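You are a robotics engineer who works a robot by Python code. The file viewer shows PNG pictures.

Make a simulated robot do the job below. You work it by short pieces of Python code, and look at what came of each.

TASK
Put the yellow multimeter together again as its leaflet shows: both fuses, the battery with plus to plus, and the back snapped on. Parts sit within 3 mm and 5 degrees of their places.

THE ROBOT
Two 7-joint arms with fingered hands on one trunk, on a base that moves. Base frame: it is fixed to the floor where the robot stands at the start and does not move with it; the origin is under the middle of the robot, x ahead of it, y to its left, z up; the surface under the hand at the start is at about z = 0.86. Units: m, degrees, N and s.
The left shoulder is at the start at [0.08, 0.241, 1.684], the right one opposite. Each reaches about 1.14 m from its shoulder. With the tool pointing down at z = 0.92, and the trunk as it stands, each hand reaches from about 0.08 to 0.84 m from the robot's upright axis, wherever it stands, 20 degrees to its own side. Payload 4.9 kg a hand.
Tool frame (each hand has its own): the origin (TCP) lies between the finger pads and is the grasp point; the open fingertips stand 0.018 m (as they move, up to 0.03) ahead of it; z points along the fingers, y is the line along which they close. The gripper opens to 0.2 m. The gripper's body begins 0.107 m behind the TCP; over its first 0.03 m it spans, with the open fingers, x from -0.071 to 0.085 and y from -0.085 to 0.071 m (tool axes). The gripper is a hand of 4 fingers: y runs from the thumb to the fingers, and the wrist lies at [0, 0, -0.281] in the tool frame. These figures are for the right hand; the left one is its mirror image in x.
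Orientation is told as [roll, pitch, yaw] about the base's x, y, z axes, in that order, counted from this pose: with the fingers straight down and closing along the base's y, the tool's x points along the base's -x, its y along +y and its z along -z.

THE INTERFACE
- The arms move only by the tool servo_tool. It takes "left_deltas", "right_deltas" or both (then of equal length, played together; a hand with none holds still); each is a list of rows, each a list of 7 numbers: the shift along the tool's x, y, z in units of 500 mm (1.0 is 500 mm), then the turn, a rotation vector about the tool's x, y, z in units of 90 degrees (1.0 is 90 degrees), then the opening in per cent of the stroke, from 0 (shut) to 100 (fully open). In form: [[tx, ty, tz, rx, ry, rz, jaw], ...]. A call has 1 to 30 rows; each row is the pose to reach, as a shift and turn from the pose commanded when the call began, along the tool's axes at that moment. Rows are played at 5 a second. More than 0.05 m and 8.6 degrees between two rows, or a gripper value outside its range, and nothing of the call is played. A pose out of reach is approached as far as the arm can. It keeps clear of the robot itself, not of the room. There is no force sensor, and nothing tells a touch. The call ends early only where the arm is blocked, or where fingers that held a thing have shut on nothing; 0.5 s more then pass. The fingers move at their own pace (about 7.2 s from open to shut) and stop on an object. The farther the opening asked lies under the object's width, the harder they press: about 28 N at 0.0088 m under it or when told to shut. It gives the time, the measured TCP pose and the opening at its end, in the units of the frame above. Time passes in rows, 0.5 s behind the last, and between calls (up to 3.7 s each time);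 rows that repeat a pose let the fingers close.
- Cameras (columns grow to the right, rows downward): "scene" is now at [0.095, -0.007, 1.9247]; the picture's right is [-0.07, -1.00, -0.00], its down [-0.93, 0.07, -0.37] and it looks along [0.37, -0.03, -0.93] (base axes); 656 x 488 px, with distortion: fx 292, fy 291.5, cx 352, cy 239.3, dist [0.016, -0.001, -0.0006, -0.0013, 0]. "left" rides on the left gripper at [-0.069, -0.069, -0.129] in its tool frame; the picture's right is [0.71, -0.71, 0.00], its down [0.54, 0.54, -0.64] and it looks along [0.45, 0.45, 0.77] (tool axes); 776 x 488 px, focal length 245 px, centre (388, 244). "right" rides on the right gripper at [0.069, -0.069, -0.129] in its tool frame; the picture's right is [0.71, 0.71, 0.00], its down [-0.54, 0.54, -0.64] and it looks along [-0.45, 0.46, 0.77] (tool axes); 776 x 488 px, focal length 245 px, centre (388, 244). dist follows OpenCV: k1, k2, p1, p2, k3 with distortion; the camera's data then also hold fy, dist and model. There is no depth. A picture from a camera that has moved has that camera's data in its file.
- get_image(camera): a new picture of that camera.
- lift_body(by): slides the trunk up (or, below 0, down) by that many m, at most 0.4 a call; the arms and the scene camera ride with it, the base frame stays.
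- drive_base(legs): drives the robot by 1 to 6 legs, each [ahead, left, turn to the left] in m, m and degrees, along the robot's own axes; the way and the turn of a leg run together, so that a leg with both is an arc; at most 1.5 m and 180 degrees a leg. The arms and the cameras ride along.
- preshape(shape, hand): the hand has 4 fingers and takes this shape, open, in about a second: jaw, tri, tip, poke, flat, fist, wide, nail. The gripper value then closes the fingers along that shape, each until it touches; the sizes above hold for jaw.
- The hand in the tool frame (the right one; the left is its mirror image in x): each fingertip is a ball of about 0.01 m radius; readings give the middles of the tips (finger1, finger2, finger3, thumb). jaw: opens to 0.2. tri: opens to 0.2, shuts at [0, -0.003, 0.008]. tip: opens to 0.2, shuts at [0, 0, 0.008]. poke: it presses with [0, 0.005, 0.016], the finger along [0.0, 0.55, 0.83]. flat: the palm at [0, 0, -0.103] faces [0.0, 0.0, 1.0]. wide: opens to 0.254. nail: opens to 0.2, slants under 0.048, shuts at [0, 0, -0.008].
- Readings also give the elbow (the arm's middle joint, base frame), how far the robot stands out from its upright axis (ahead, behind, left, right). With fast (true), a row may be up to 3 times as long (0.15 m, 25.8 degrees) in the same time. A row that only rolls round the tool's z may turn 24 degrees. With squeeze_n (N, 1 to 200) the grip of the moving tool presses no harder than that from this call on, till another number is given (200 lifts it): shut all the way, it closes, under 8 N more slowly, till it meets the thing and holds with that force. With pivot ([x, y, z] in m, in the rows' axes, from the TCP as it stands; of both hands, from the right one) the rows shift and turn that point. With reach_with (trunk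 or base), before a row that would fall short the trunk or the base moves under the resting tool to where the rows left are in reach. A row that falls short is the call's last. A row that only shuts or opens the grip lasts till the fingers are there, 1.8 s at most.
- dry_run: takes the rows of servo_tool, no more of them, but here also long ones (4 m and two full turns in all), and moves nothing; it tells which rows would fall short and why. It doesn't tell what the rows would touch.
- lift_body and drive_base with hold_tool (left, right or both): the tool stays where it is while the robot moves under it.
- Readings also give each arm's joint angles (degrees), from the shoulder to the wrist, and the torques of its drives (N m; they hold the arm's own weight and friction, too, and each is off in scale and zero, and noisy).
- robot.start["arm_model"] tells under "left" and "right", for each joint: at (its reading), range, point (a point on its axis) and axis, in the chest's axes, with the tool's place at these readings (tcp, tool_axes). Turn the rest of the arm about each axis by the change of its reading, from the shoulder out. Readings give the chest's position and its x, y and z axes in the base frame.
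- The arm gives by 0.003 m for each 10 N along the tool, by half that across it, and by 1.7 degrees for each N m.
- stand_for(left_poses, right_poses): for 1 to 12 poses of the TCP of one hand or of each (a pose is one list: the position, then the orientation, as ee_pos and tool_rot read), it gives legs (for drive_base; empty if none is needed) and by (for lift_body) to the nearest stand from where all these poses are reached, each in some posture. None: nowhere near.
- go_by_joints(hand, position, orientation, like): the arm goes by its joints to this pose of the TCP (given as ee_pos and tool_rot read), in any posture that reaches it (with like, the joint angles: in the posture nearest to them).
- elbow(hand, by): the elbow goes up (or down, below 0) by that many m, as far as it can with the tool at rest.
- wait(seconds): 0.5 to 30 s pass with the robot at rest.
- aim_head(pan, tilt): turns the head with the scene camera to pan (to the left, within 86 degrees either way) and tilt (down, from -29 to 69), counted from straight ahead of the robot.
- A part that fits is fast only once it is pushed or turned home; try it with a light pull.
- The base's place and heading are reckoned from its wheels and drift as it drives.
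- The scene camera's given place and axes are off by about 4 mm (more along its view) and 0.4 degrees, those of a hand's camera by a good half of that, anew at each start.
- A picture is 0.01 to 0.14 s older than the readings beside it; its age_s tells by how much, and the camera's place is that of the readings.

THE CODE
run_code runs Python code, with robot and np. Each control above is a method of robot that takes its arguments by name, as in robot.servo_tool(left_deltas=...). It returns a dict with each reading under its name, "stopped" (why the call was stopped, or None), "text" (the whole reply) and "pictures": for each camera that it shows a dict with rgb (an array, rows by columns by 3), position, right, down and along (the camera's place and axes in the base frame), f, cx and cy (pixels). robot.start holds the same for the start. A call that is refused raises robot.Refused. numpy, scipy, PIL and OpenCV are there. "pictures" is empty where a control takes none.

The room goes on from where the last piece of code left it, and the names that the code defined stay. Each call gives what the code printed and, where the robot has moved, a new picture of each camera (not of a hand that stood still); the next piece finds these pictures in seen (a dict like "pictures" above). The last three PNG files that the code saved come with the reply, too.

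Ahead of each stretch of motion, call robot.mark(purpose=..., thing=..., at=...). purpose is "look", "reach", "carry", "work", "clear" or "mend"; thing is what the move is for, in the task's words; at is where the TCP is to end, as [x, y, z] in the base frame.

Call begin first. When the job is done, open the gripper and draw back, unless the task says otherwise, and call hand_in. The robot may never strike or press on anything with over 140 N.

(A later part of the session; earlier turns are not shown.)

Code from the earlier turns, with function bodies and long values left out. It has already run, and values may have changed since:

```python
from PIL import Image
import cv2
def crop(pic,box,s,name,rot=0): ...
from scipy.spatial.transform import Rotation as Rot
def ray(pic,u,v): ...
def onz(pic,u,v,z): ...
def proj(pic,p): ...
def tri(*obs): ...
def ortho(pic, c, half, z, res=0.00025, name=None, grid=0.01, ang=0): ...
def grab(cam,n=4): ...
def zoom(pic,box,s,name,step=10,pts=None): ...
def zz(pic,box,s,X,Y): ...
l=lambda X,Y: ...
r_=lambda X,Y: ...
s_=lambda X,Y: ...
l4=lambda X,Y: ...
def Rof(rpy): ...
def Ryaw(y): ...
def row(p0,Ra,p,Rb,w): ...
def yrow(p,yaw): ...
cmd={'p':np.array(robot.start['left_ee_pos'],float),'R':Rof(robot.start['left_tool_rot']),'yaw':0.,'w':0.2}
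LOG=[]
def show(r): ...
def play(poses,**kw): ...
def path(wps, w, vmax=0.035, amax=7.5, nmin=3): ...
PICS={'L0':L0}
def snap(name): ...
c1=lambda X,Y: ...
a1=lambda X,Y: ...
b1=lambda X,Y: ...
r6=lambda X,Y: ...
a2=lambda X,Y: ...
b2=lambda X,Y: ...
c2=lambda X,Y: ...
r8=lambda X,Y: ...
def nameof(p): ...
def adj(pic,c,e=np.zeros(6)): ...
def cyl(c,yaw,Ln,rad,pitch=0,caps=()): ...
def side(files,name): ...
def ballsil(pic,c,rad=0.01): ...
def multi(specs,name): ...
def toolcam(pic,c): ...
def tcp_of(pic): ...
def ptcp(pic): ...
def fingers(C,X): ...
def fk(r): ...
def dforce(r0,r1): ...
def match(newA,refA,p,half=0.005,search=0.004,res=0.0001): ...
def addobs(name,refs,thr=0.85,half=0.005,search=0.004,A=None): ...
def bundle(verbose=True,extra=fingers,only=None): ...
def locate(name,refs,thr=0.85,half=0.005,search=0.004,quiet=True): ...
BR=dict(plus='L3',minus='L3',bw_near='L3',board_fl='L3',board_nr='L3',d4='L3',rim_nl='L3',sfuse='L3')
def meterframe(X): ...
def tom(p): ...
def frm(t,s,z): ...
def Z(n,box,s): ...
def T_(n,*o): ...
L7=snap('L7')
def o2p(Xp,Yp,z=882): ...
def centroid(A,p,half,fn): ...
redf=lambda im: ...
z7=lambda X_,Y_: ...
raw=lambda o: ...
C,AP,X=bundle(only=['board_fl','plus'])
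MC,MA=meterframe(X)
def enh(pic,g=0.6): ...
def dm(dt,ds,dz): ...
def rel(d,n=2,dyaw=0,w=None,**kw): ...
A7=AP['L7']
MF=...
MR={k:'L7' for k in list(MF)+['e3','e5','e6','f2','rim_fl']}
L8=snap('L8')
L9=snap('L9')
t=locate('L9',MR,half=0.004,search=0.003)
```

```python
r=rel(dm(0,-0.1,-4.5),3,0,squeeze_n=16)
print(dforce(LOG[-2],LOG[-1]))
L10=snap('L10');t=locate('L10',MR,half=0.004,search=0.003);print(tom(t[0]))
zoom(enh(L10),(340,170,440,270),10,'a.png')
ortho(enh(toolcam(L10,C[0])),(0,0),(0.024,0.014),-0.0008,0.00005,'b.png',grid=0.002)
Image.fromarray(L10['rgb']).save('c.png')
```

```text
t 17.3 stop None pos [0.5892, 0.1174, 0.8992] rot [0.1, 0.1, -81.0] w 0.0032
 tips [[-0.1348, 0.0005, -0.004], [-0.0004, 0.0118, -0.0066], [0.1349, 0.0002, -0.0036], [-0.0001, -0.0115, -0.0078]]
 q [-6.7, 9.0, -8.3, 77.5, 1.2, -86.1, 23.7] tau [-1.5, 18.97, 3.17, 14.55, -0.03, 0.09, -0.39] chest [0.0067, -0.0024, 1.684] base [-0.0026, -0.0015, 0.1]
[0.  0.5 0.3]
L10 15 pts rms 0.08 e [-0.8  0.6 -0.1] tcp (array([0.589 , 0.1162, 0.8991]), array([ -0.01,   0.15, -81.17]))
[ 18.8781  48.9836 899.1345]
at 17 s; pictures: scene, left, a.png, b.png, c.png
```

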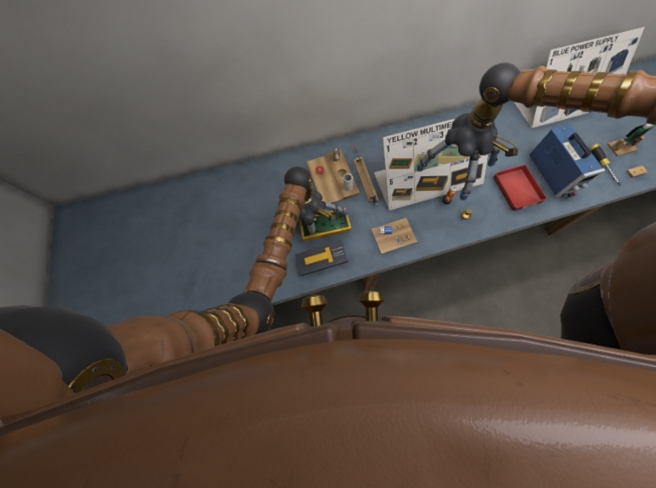

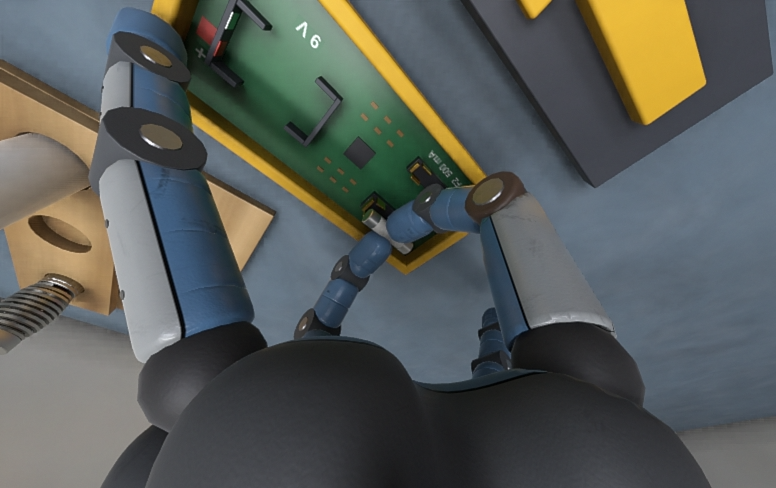

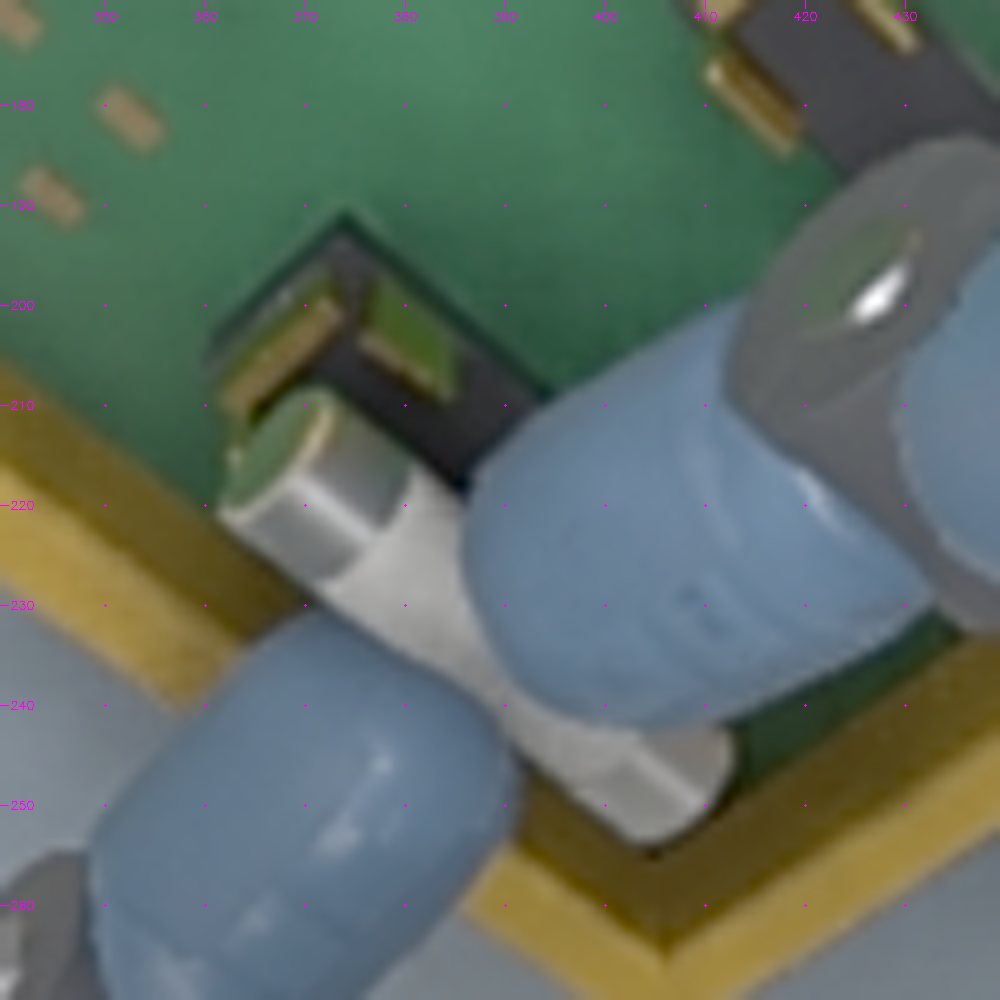

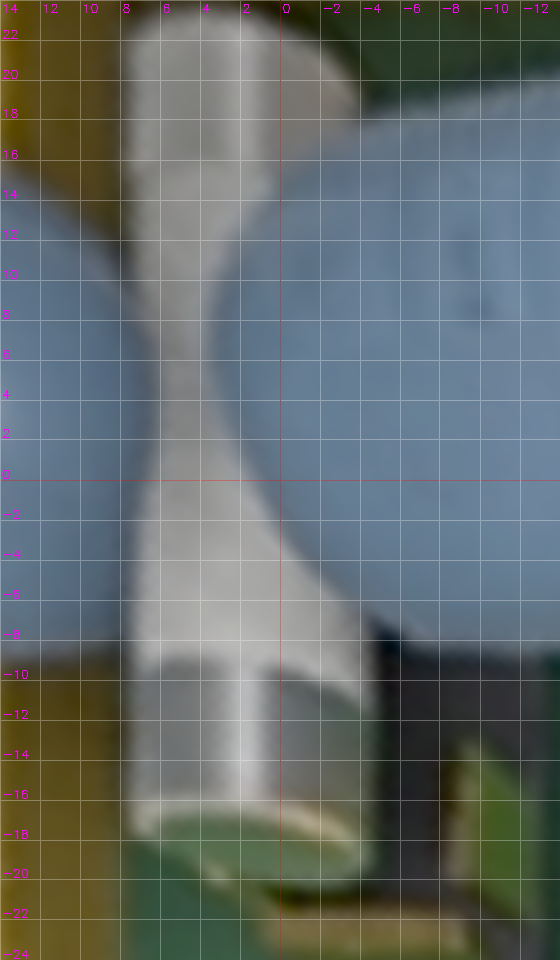

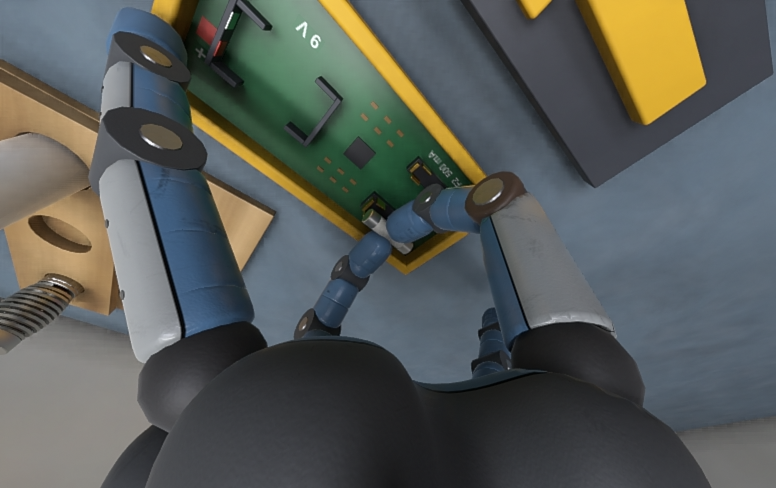

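```python
r=rel(dm(-1.3,0.15,-3),3,0.15,squeeze_n=28)
print(dforce(LOG[-2],LOG[-1]))
L11=snap('L11');t=locate('L11',MR,half=0.004,search=0.003);print(tom(t[0]))
zoom(enh(L11),(340,170,440,270),10,'a.png')
ortho(enh(AP['L11']),frm(19,50,0),(0.014,0.028),t[0][2]+0.0011,0.00005,'b.png',grid=0.002,ang=MA)
```

```text
t 18.1 stop None pos [0.5871, 0.1178, 0.8961] rot [0.1, 0.0, -81.0] w 0.0032
 tips [[-0.138, -0.0002, -0.0059], [0.0002, 0.0118, -0.0082], [0.1385, -0.0004, -0.0066], [-0.0001, -0.0115, -0.0078]]
 q [-6.7, 8.7, -8.2, 77.4, 1.4, -85.6, 23.7] tau [-1.59, 17.98, 3.08, 13.73, 0.03, -0.01, -0.44] chest [0.0066, -0.0022, 1.684] base [-0.0026, -0.0015, 0.1]
[0.4 0.1 1.6]
L11 15 pts rms 0.09 e [-0.5 -0.7 -0.2] tcp (array([0.5871, 0.1162, 0.8962]), array([  0.09,  -0.15, -81.08]))
[ 16.9856  49.2852 896.1834]
at 18 s; pictures: scene, a.png, b.png
```

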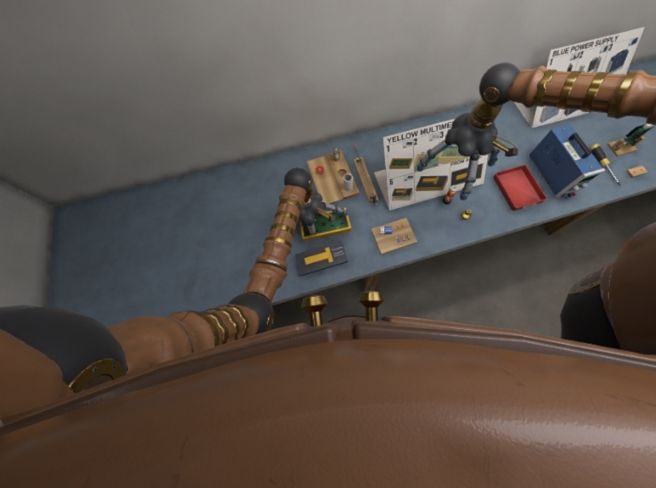

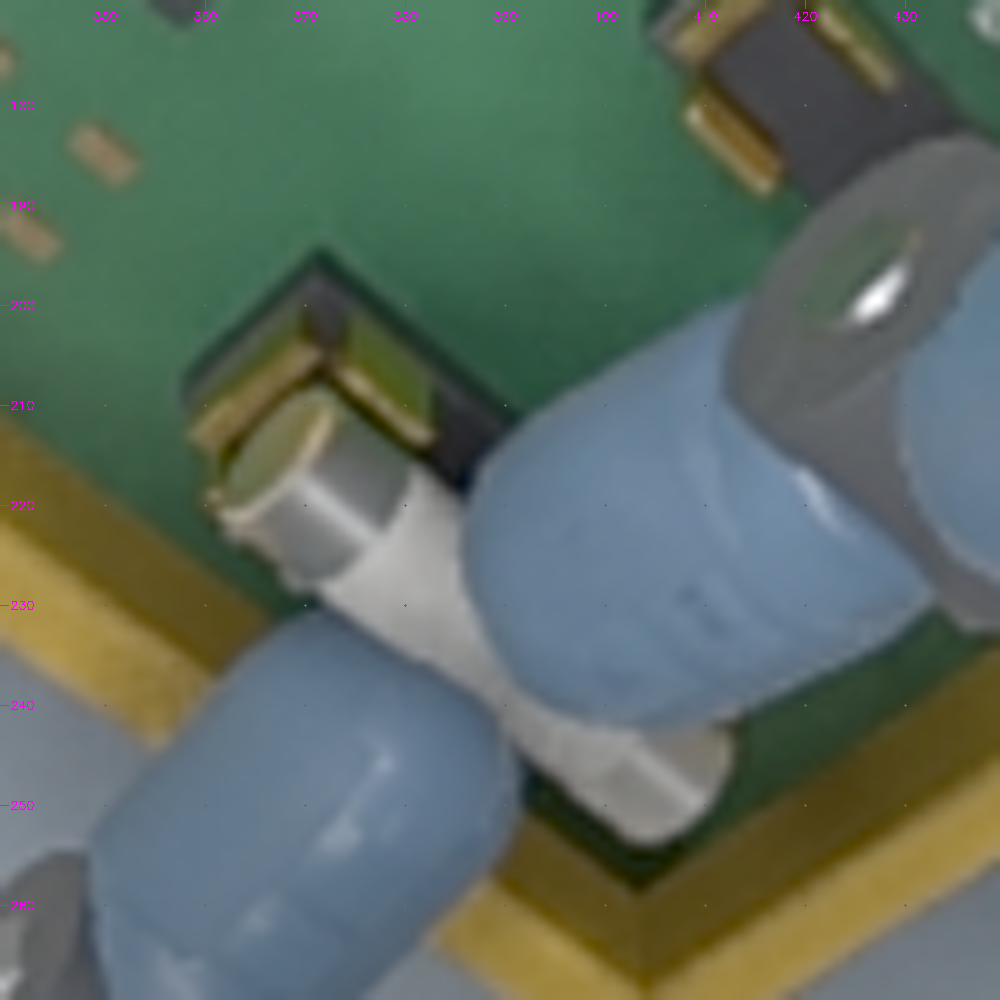

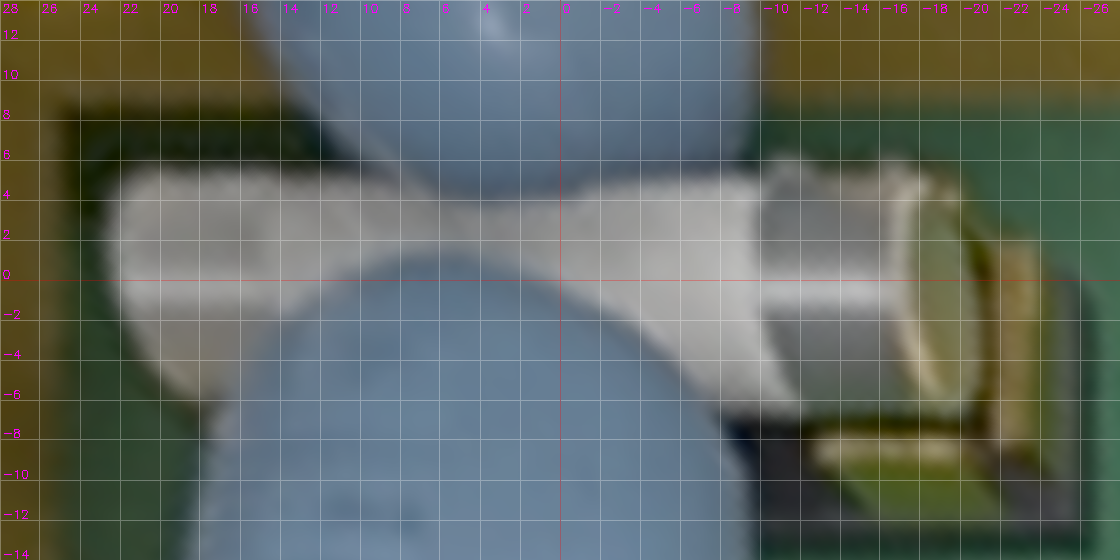

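```python
def Rt(yaw,tilt=0,lean=0):
    # tilt>0 raises the right (-s) end; lean>0 raises the far (+t) side
    return Rot.from_rotvec(-dm(1000,0,0)*np.radians(tilt)-dm(0,1000,0)*np.radians(lean)).as_matrix()@Ryaw(yaw)
cmd['tilt']=0;cmd['lean']=0
def rel(d,n=2,dyaw=0,w=None,tilt=None,lean=None,hold=0,**kw):
    p0=cmd['p'].copy();y0=cmd['yaw'];w=cmd['w'] if w is None else w
    t0,l0=cmd['tilt'],cmd['lean'];t1=t0 if tilt is None else tilt;l1=l0 if lean is None else lean
    fs=[(i+1)/n for i in range(n)]+[1]*hold
    r=play([(p0+np.array(d)*f,Rt(y0+dyaw*f,t0+(t1-t0)*f,l0+(l1-l0)*f),w) for f in fs],**kw)
    cmd.update(yaw=y0+dyaw,tilt=t1,lean=l1);return r
robot.mark(purpose='work',thing='big fuse',at=[float(a) for a in frm(17.7,49.2,891)])
FREE=LOG[-2]
r=rel(dm(0,-0.1,-3),3,0,tilt=1.2)
print(dforce(FREE,LOG[-1]))
L12=snap('L12');t=locate('L12',MR,half=0.004,search=0.003);print(tom(t[0]))
zoom(enh(L12),(340,170,440,270),10,'a.png')
ortho(enh(AP['L12']),frm(19,50,0),(0.014,0.028),t[0][2]+0.0011,0.00005,'b.png',grid=0.002,ang=MA)
```

```text
t 18.9 stop None pos [0.588, 0.1169, 0.8946] rot [0.0, -0.9, -80.9] w 0.0036
 tips [[-0.138, -0.0002, -0.0059], [0.0002, 0.0118, -0.0082], [0.1385, -0.0004, -0.0066], [-0.0004, -0.0109, -0.009]]
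 q [-6.5, 8.8, -8.0, 77.0, 2.2, -85.2, 23.2] tau [-2.14, 17.6, 2.96, 12.73, 0.12, 0.19, -0.36] chest [0.0054, -0.0035, 1.6833] base [-0.0026, -0.0015, 0.1]
[-0.3  0.7  4.2]
L12 15 pts rms 0.11 e [ 0.2 -0.7  0.2] tcp (array([0.588 , 0.116 , 0.8946]), array([ -0.  ,  -0.96, -81.17]))
[ 17.8666  48.9184 894.6304]
at 19 s; pictures: scene, a.png, b.png
```

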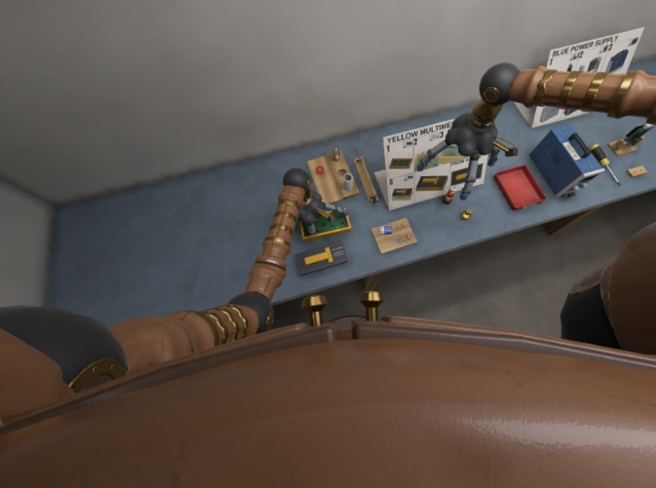

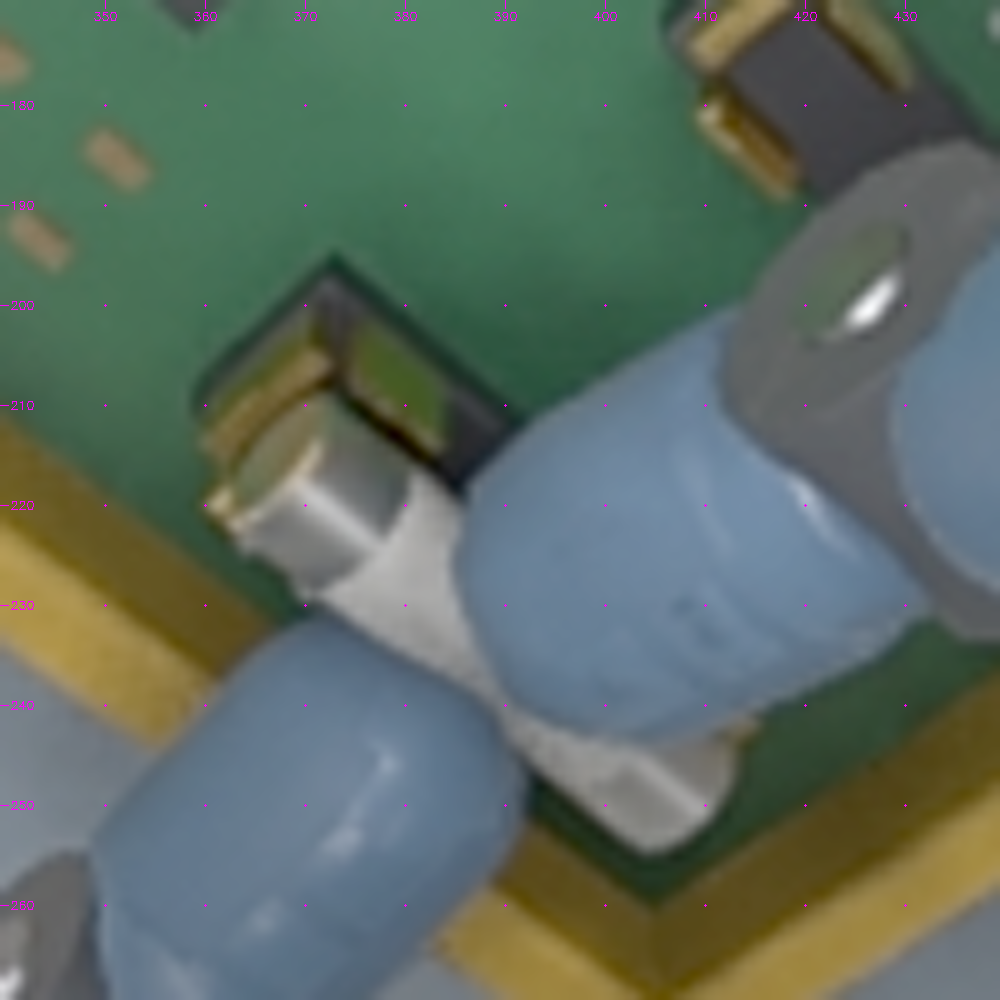

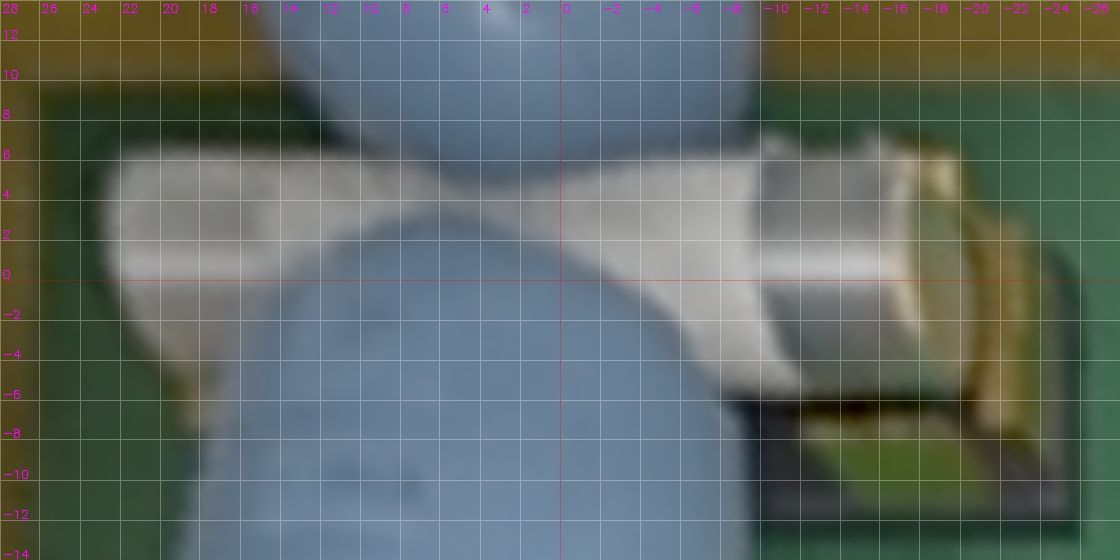

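```python
def look(name,c=(19,50),box=(340,170,440,270),refs=None,zf=None):
    p=snap(name);t=locate(name,refs or MR,half=0.004,search=0.003);print('tcp in meter',tom(t[0]).round(1),'cmd',tom(cmd['p']).round(1))
    zoom(enh(p),box,10,'a.png')
    ortho(enh(AP[name]),frm(*c,0),(0.014,0.028),zf or t[0][2]+0.0011,0.00005,'b.png',grid=0.002,ang=MA);return t
r=rel(dm(-0.2,0,-3),3,0)
print(dforce(FREE,LOG[-1]))
t=look('L13')
```

```text
t 19.5 stop None pos [0.5884, 0.1158, 0.8939] rot [0.1, -1.3, -81.2] w 0.0039
 tips [[-0.138, -0.0002, -0.0059], [0.0002, 0.0118, -0.0082], [0.1385, -0.0004, -0.0066], [-0.0004, -0.0109, -0.009]]
 q [-6.4, 8.6, -7.9, 77.1, 2.3, -84.9, 22.9] tau [-1.69, 14.4, 3.11, 10.8, -0.08, -0.27, -0.35] chest [0.0052, -0.0038, 1.6833] base [-0.0026, -0.0015, 0.1]
[ 1.1 -0.3  7.7]
L13 15 pts rms 0.1 e [-0.1 -0.8  0.4] tcp (array([0.5881, 0.1161, 0.8938]), array([  0.1 ,  -1.17, -81.21]))
tcp in meter [ 17.9  49.1 893.8] cmd [ 18.5  48.8 889. ]
at 20 s; pictures: scene, a.png, b.png
```

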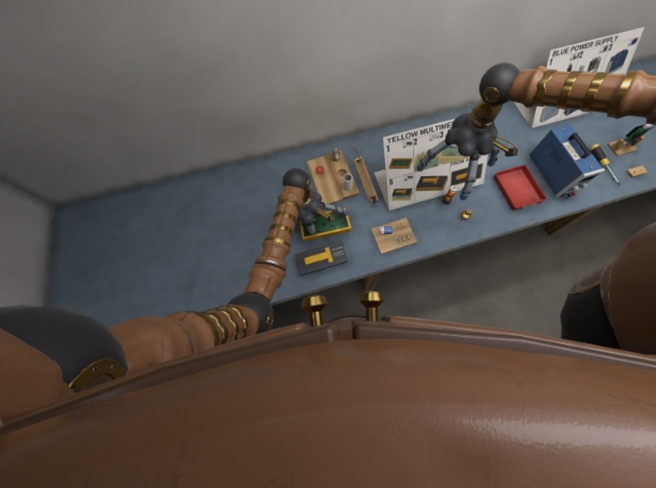

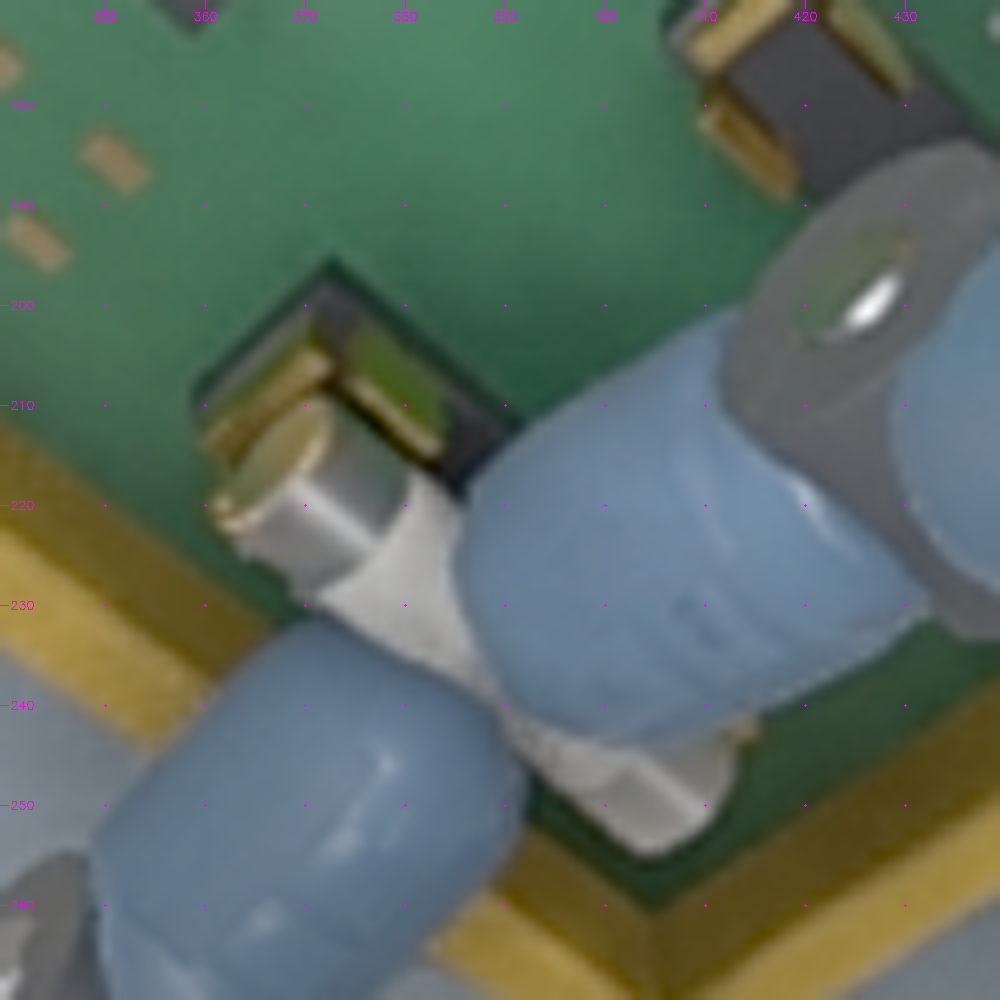

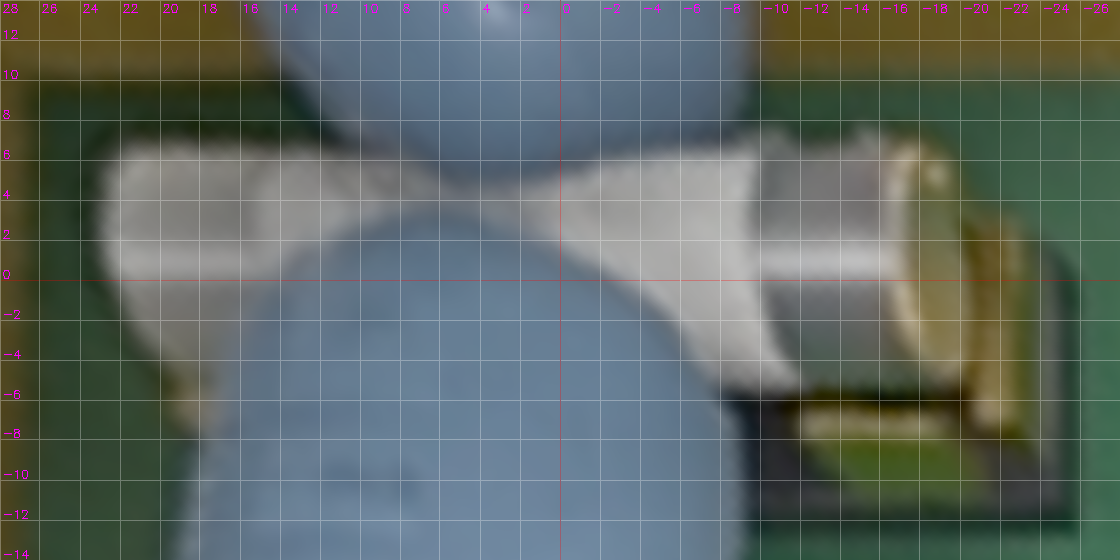

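```python
def shift(a,b,box,S=10,m=4):
    x0,y0,x1,y1=box
    up=lambda im:cv2.resize(im.astype(np.float32),None,fx=S,fy=S,interpolation=cv2.INTER_CUBIC)
    A=up(a['rgb'][y0:y1,x0:x1]);B=up(b['rgb'][y0-m:y1+m,x0-m:x1+m])
    _,v,_,(j,i)=cv2.minMaxLoc(cv2.matchTemplate(B,A,cv2.TM_CCOEFF_NORMED));return (round(j/S-m,1),round(i/S-m,1),round(v,2))
for nm,b in dict(rcap=(373,218,383,227),lcap=(400,249,412,256),thumbjoint=(416,188,434,206),thumbtip=(402,224,420,243),fingerjoint=(329,256,346,279),fingertip=(367,238,385,258),spare=(125,35,175,75)).items():
    print(nm,[shift(L11,q,b) for q in(L10,L12,PICS['L13'])])
for n in('L10','L11','L12','L13'):
    print(n,[match(AP[n],AP['L8'],onz(AP['L8'],*uv,z),0.006,0.004)[1:] for uv,z in(((589,183),0.873),((280,208),0.868))])
def box3(t0,t1,s0,s1,z):return [frm(t0,s0,z),frm(t1,s0,z),frm(t1,s1,z),frm(t0,s1,z),frm(t0,s0,z)]
for i,(n,z) in enumerate((('L0',891),('L1',891),('L6',891),('L7',891))):
    ortho(enh(AP[n]),frm(19,50,0),(0.012,0.028),z/1000,0.00005,f'/tmp/o{i}.bmp',grid=0.002,ang=MA)
def stack(files,name):
    ims=[Image.open(f) for f in files];o=Image.new('RGB',(max(i.width for i in ims),sum(i.height for i in ims)));y=0
    for i in ims:o.paste(i,(0,y));y+=i.height
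    o.save(name)
stack(['/tmp/o0.bmp','/tmp/o1.bmp'],'a.png');stack(['/tmp/o2.bmp','/tmp/o3.bmp'],'b.png')
R13=grab('right');zoom(R13,(440,180,600,320),7,'c.png')
```

```text
rcap [(0.0, 0.0, 0.99), (0.2, 0.5, 0.99), (0.0, 0.7, 0.98)]
lcap [(-0.1, -0.1, 0.98), (0.4, 0.8, 0.99), (0.3, 1.1, 0.99)]
thumbjoint [(0.0, 0.0, 0.99), (-0.7, 0.8, 0.98), (-0.6, 0.8, 0.98)]
thumbtip [(0.0, 0.0, 1.0), (-0.2, 1.1, 0.97), (0.0, 1.2, 0.97)]
fingerjoint [(0.0, 0.0, 1.0), (0.3, 0.1, 0.98), (0.2, 0.1, 0.99)]
fingertip [(-0.1, 0.1, 0.99), (0.3, 0.3, 0.99), (0.3, 0.5, 0.98)]
spare [(2.5, 0.4, 0.93), (0.0, -0.6, 1.0), (-0.5, -0.8, 0.99)]
L10 [(0.9897679090499878, array([-0.3,  0.4])), (0.9708641171455383, array([-0.4,  0.1]))]
L11 [(0.9916144013404846, array([-0.3,  0.2])), (0.9751242995262146, array([-0.2,  0. ]))]
L12 [(0.9906311631202698, array([0.2, 0.4])), (0.9745856523513794, array([0.1, 0. ]))]
L13 [(0.9930378794670105, array([0.3, 0.3])), (0.9725852012634277, array([0.1, 0. ]))]
at 20 s; pictures: a.png, b.png, c.png
```

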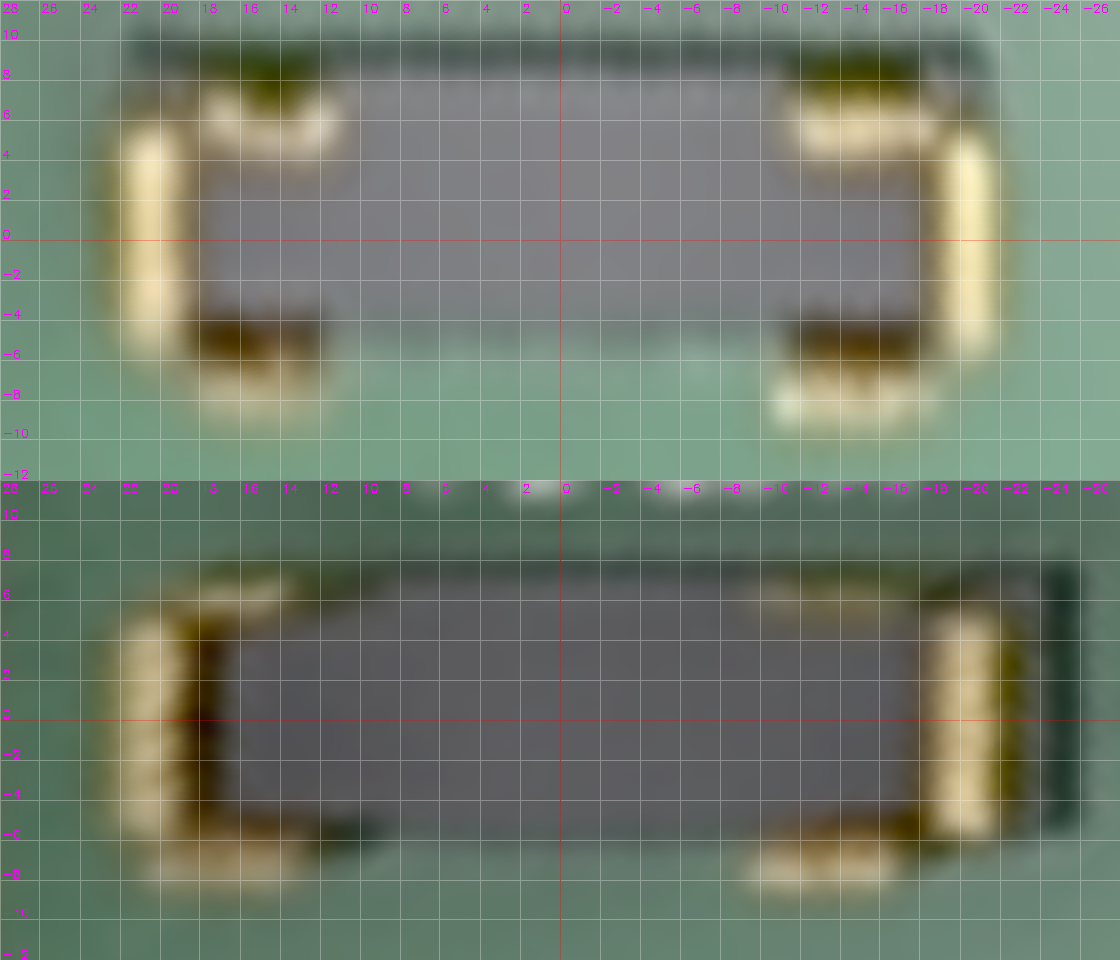

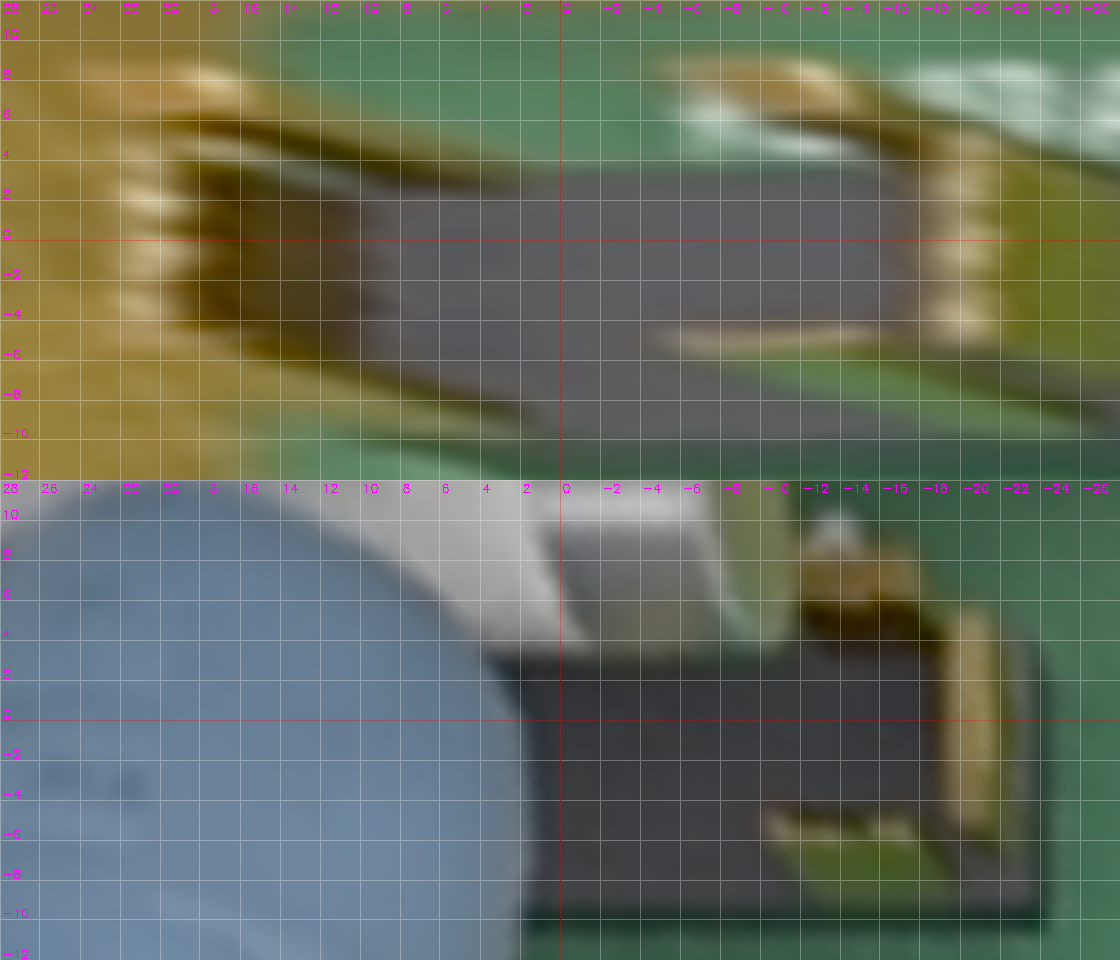

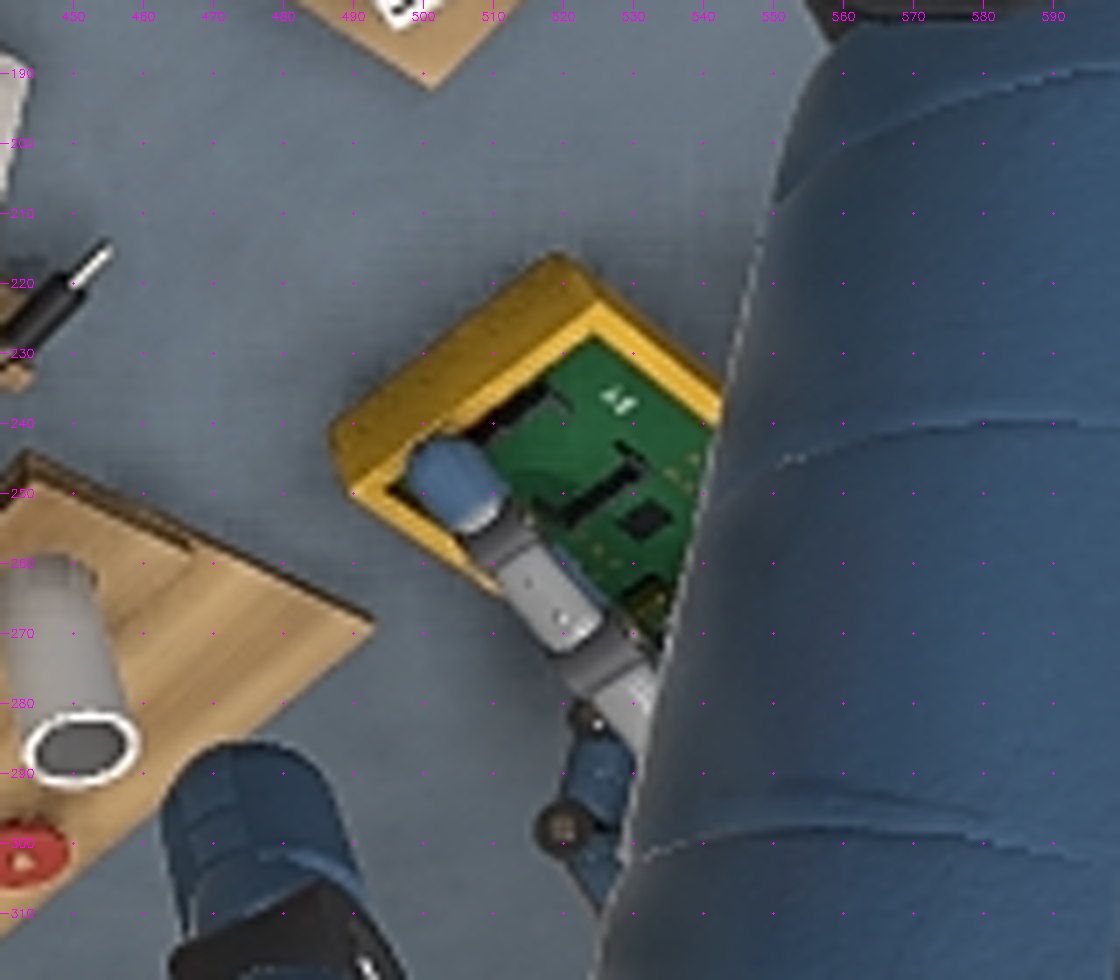

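```python
def shifts(q,ref=None):
    for nm,b in dict(rcap=(373,218,383,227),lcap=(400,249,412,256),thumbjoint=(416,188,434,206),thumbtip=(402,224,420,243),fingerjoint=(329,256,346,279),fingertip=(367,238,385,258),spare=(125,35,175,75)).items():
        print(nm,shift(ref or L11,q,b),end=' ')
    print()
r=rel(dm(0,-0.4,-4),4,0)
print(dforce(FREE,LOG[-1]))
t=look('L14');shifts(PICS['L14'])
```

```text
t 20.5 stop None pos [0.5892, 0.1155, 0.8905] rot [0.4, -1.3, -81.1] w 0.0054
 tips [[-0.1387, -0.0002, -0.0075], [-0.0002, 0.0112, -0.0086], [0.1385, -0.0004, -0.0066], [-0.0004, -0.0109, -0.009]]
 q [-6.4, 8.7, -7.9, 76.8, 2.4, -84.3, 22.8] tau [-2.27, 12.29, 2.48, 7.62, 0.23, 0.33, -0.33] chest [0.0049, -0.0011, 1.6849] base [-0.0026, -0.0015, 0.1]
[-1.1  1.6 16.6]
L14 15 pts rms 0.08 e [0.  0.4 0.3] tcp (array([0.5886, 0.116 , 0.8926]), array([  0.29,  -1.32, -81.21]))
tcp in meter [ 18.4  48.8 892.6] cmd [ 18.5  48.4 885. ]
rcap (0.8, 1.1, 0.99) lcap (1.2, 1.6, 0.99) thumbjoint (0.2, 0.0, 0.98) thumbtip (0.3, 0.5, 0.99) fingerjoint (0.7, 0.6, 0.94) fingertip (1.0, 1.2, 0.96) spare (-1.2, -1.5, 0.99)
at 21 s; pictures: scene, a.png, b.png
```

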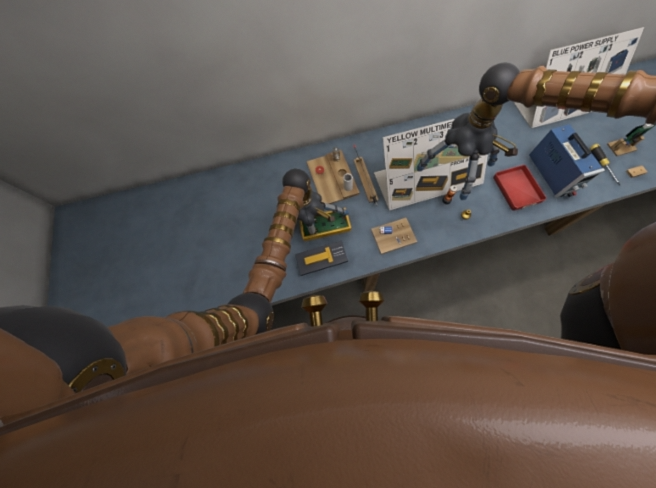

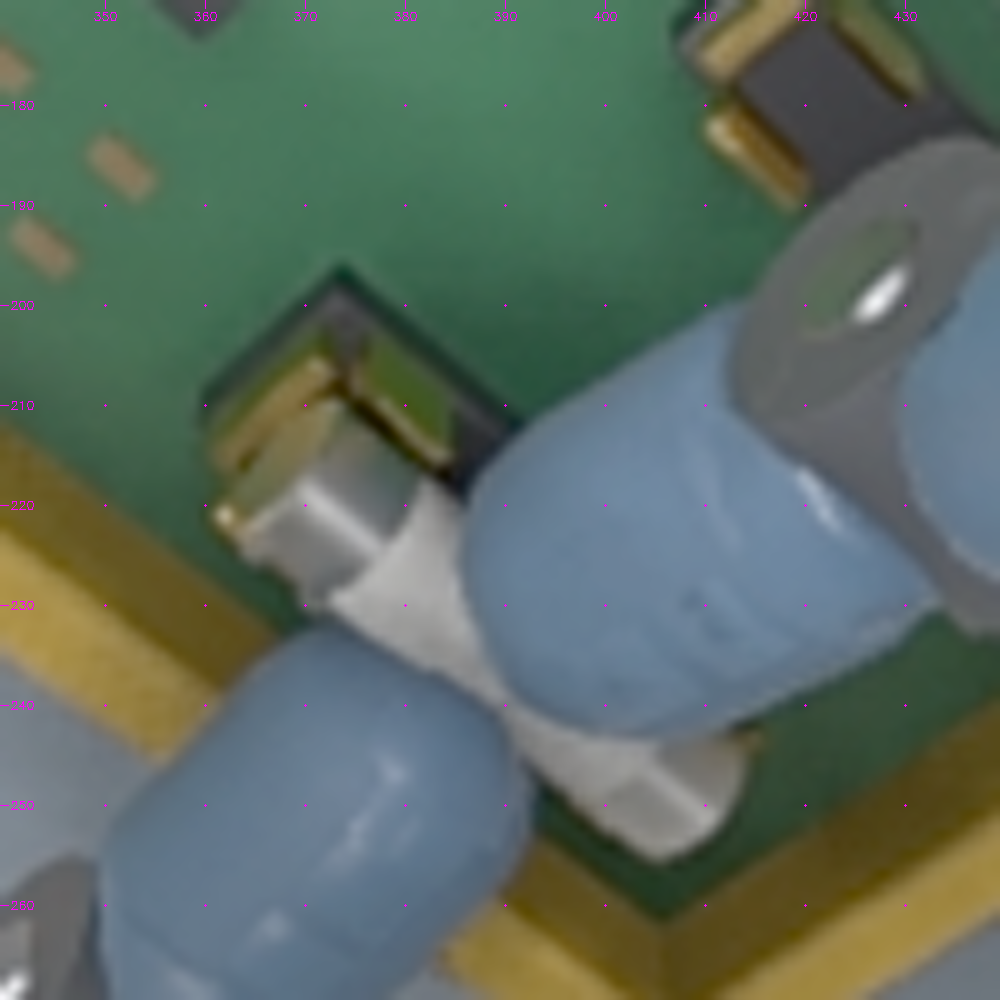

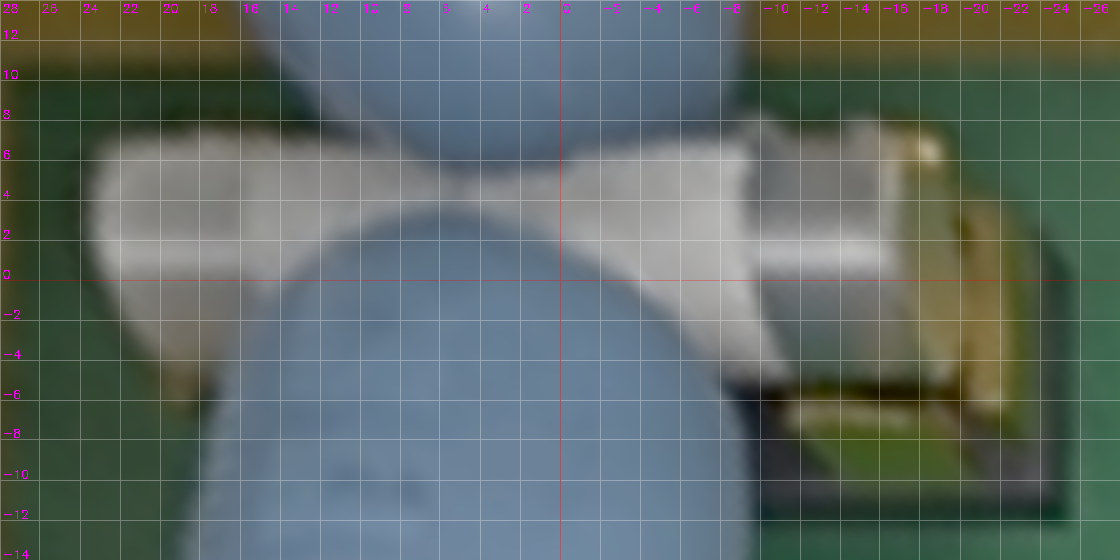

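```python
def seq(steps,**kw):
    # steps: (dt,ds,dz,w[,tilt]) cumulative from now, in the meter's axes
    p0=cmd['p'].copy();ps=[]
    for s in steps:
        tl=s[4] if len(s)>4 else cmd['tilt']
        ps.append((p0+dm(*s[:3]),Rt(cmd['yaw'],tl,cmd['lean']),s[3]))
    r=play(ps,**kw);cmd['tilt']=tl;return r
r=seq([(0,0.2,4,0),(0,0.4,7.5,0),(-1,0.4,9.5,0.012),(-1,0.4,12,0.012,0.6),(0,0.6,17,0.012,0)])
print(dforce(FREE,LOG[-1]))
t=look('L15',zf=0.896)
```

```text
t 22.0 stop None pos [0.588, 0.1164, 0.9037] rot [0.1, -0.1, -81.0] w 0.012
 tips [[-0.1412, -0.0002, -0.0084], [0.0002, 0.0154, -0.0086], [0.1421, -0.0004, -0.0098], [-0.0001, -0.0153, -0.0094]]
 q [-6.7, 8.5, -8.2, 78.7, 1.3, -86.7, 23.6] tau [-2.02, 19.65, 3.01, 14.08, -0.15, 0.0, -0.36] chest [0.0058, -0.0024, 1.6842] base [-0.0026, -0.0015, 0.1]
[ 0.1 -0.2 -0. ]
L15 15 pts rms 0.09 e [0.8 0.1 0.6] tcp (array([0.587 , 0.1164, 0.9035]), array([  0.01,  -0.1 , -81.17]))
tcp in meter [ 17.   49.5 903.5] cmd [ 18.5  49.  902. ]
at 22 s; pictures: scene, left, a.png, b.png
```

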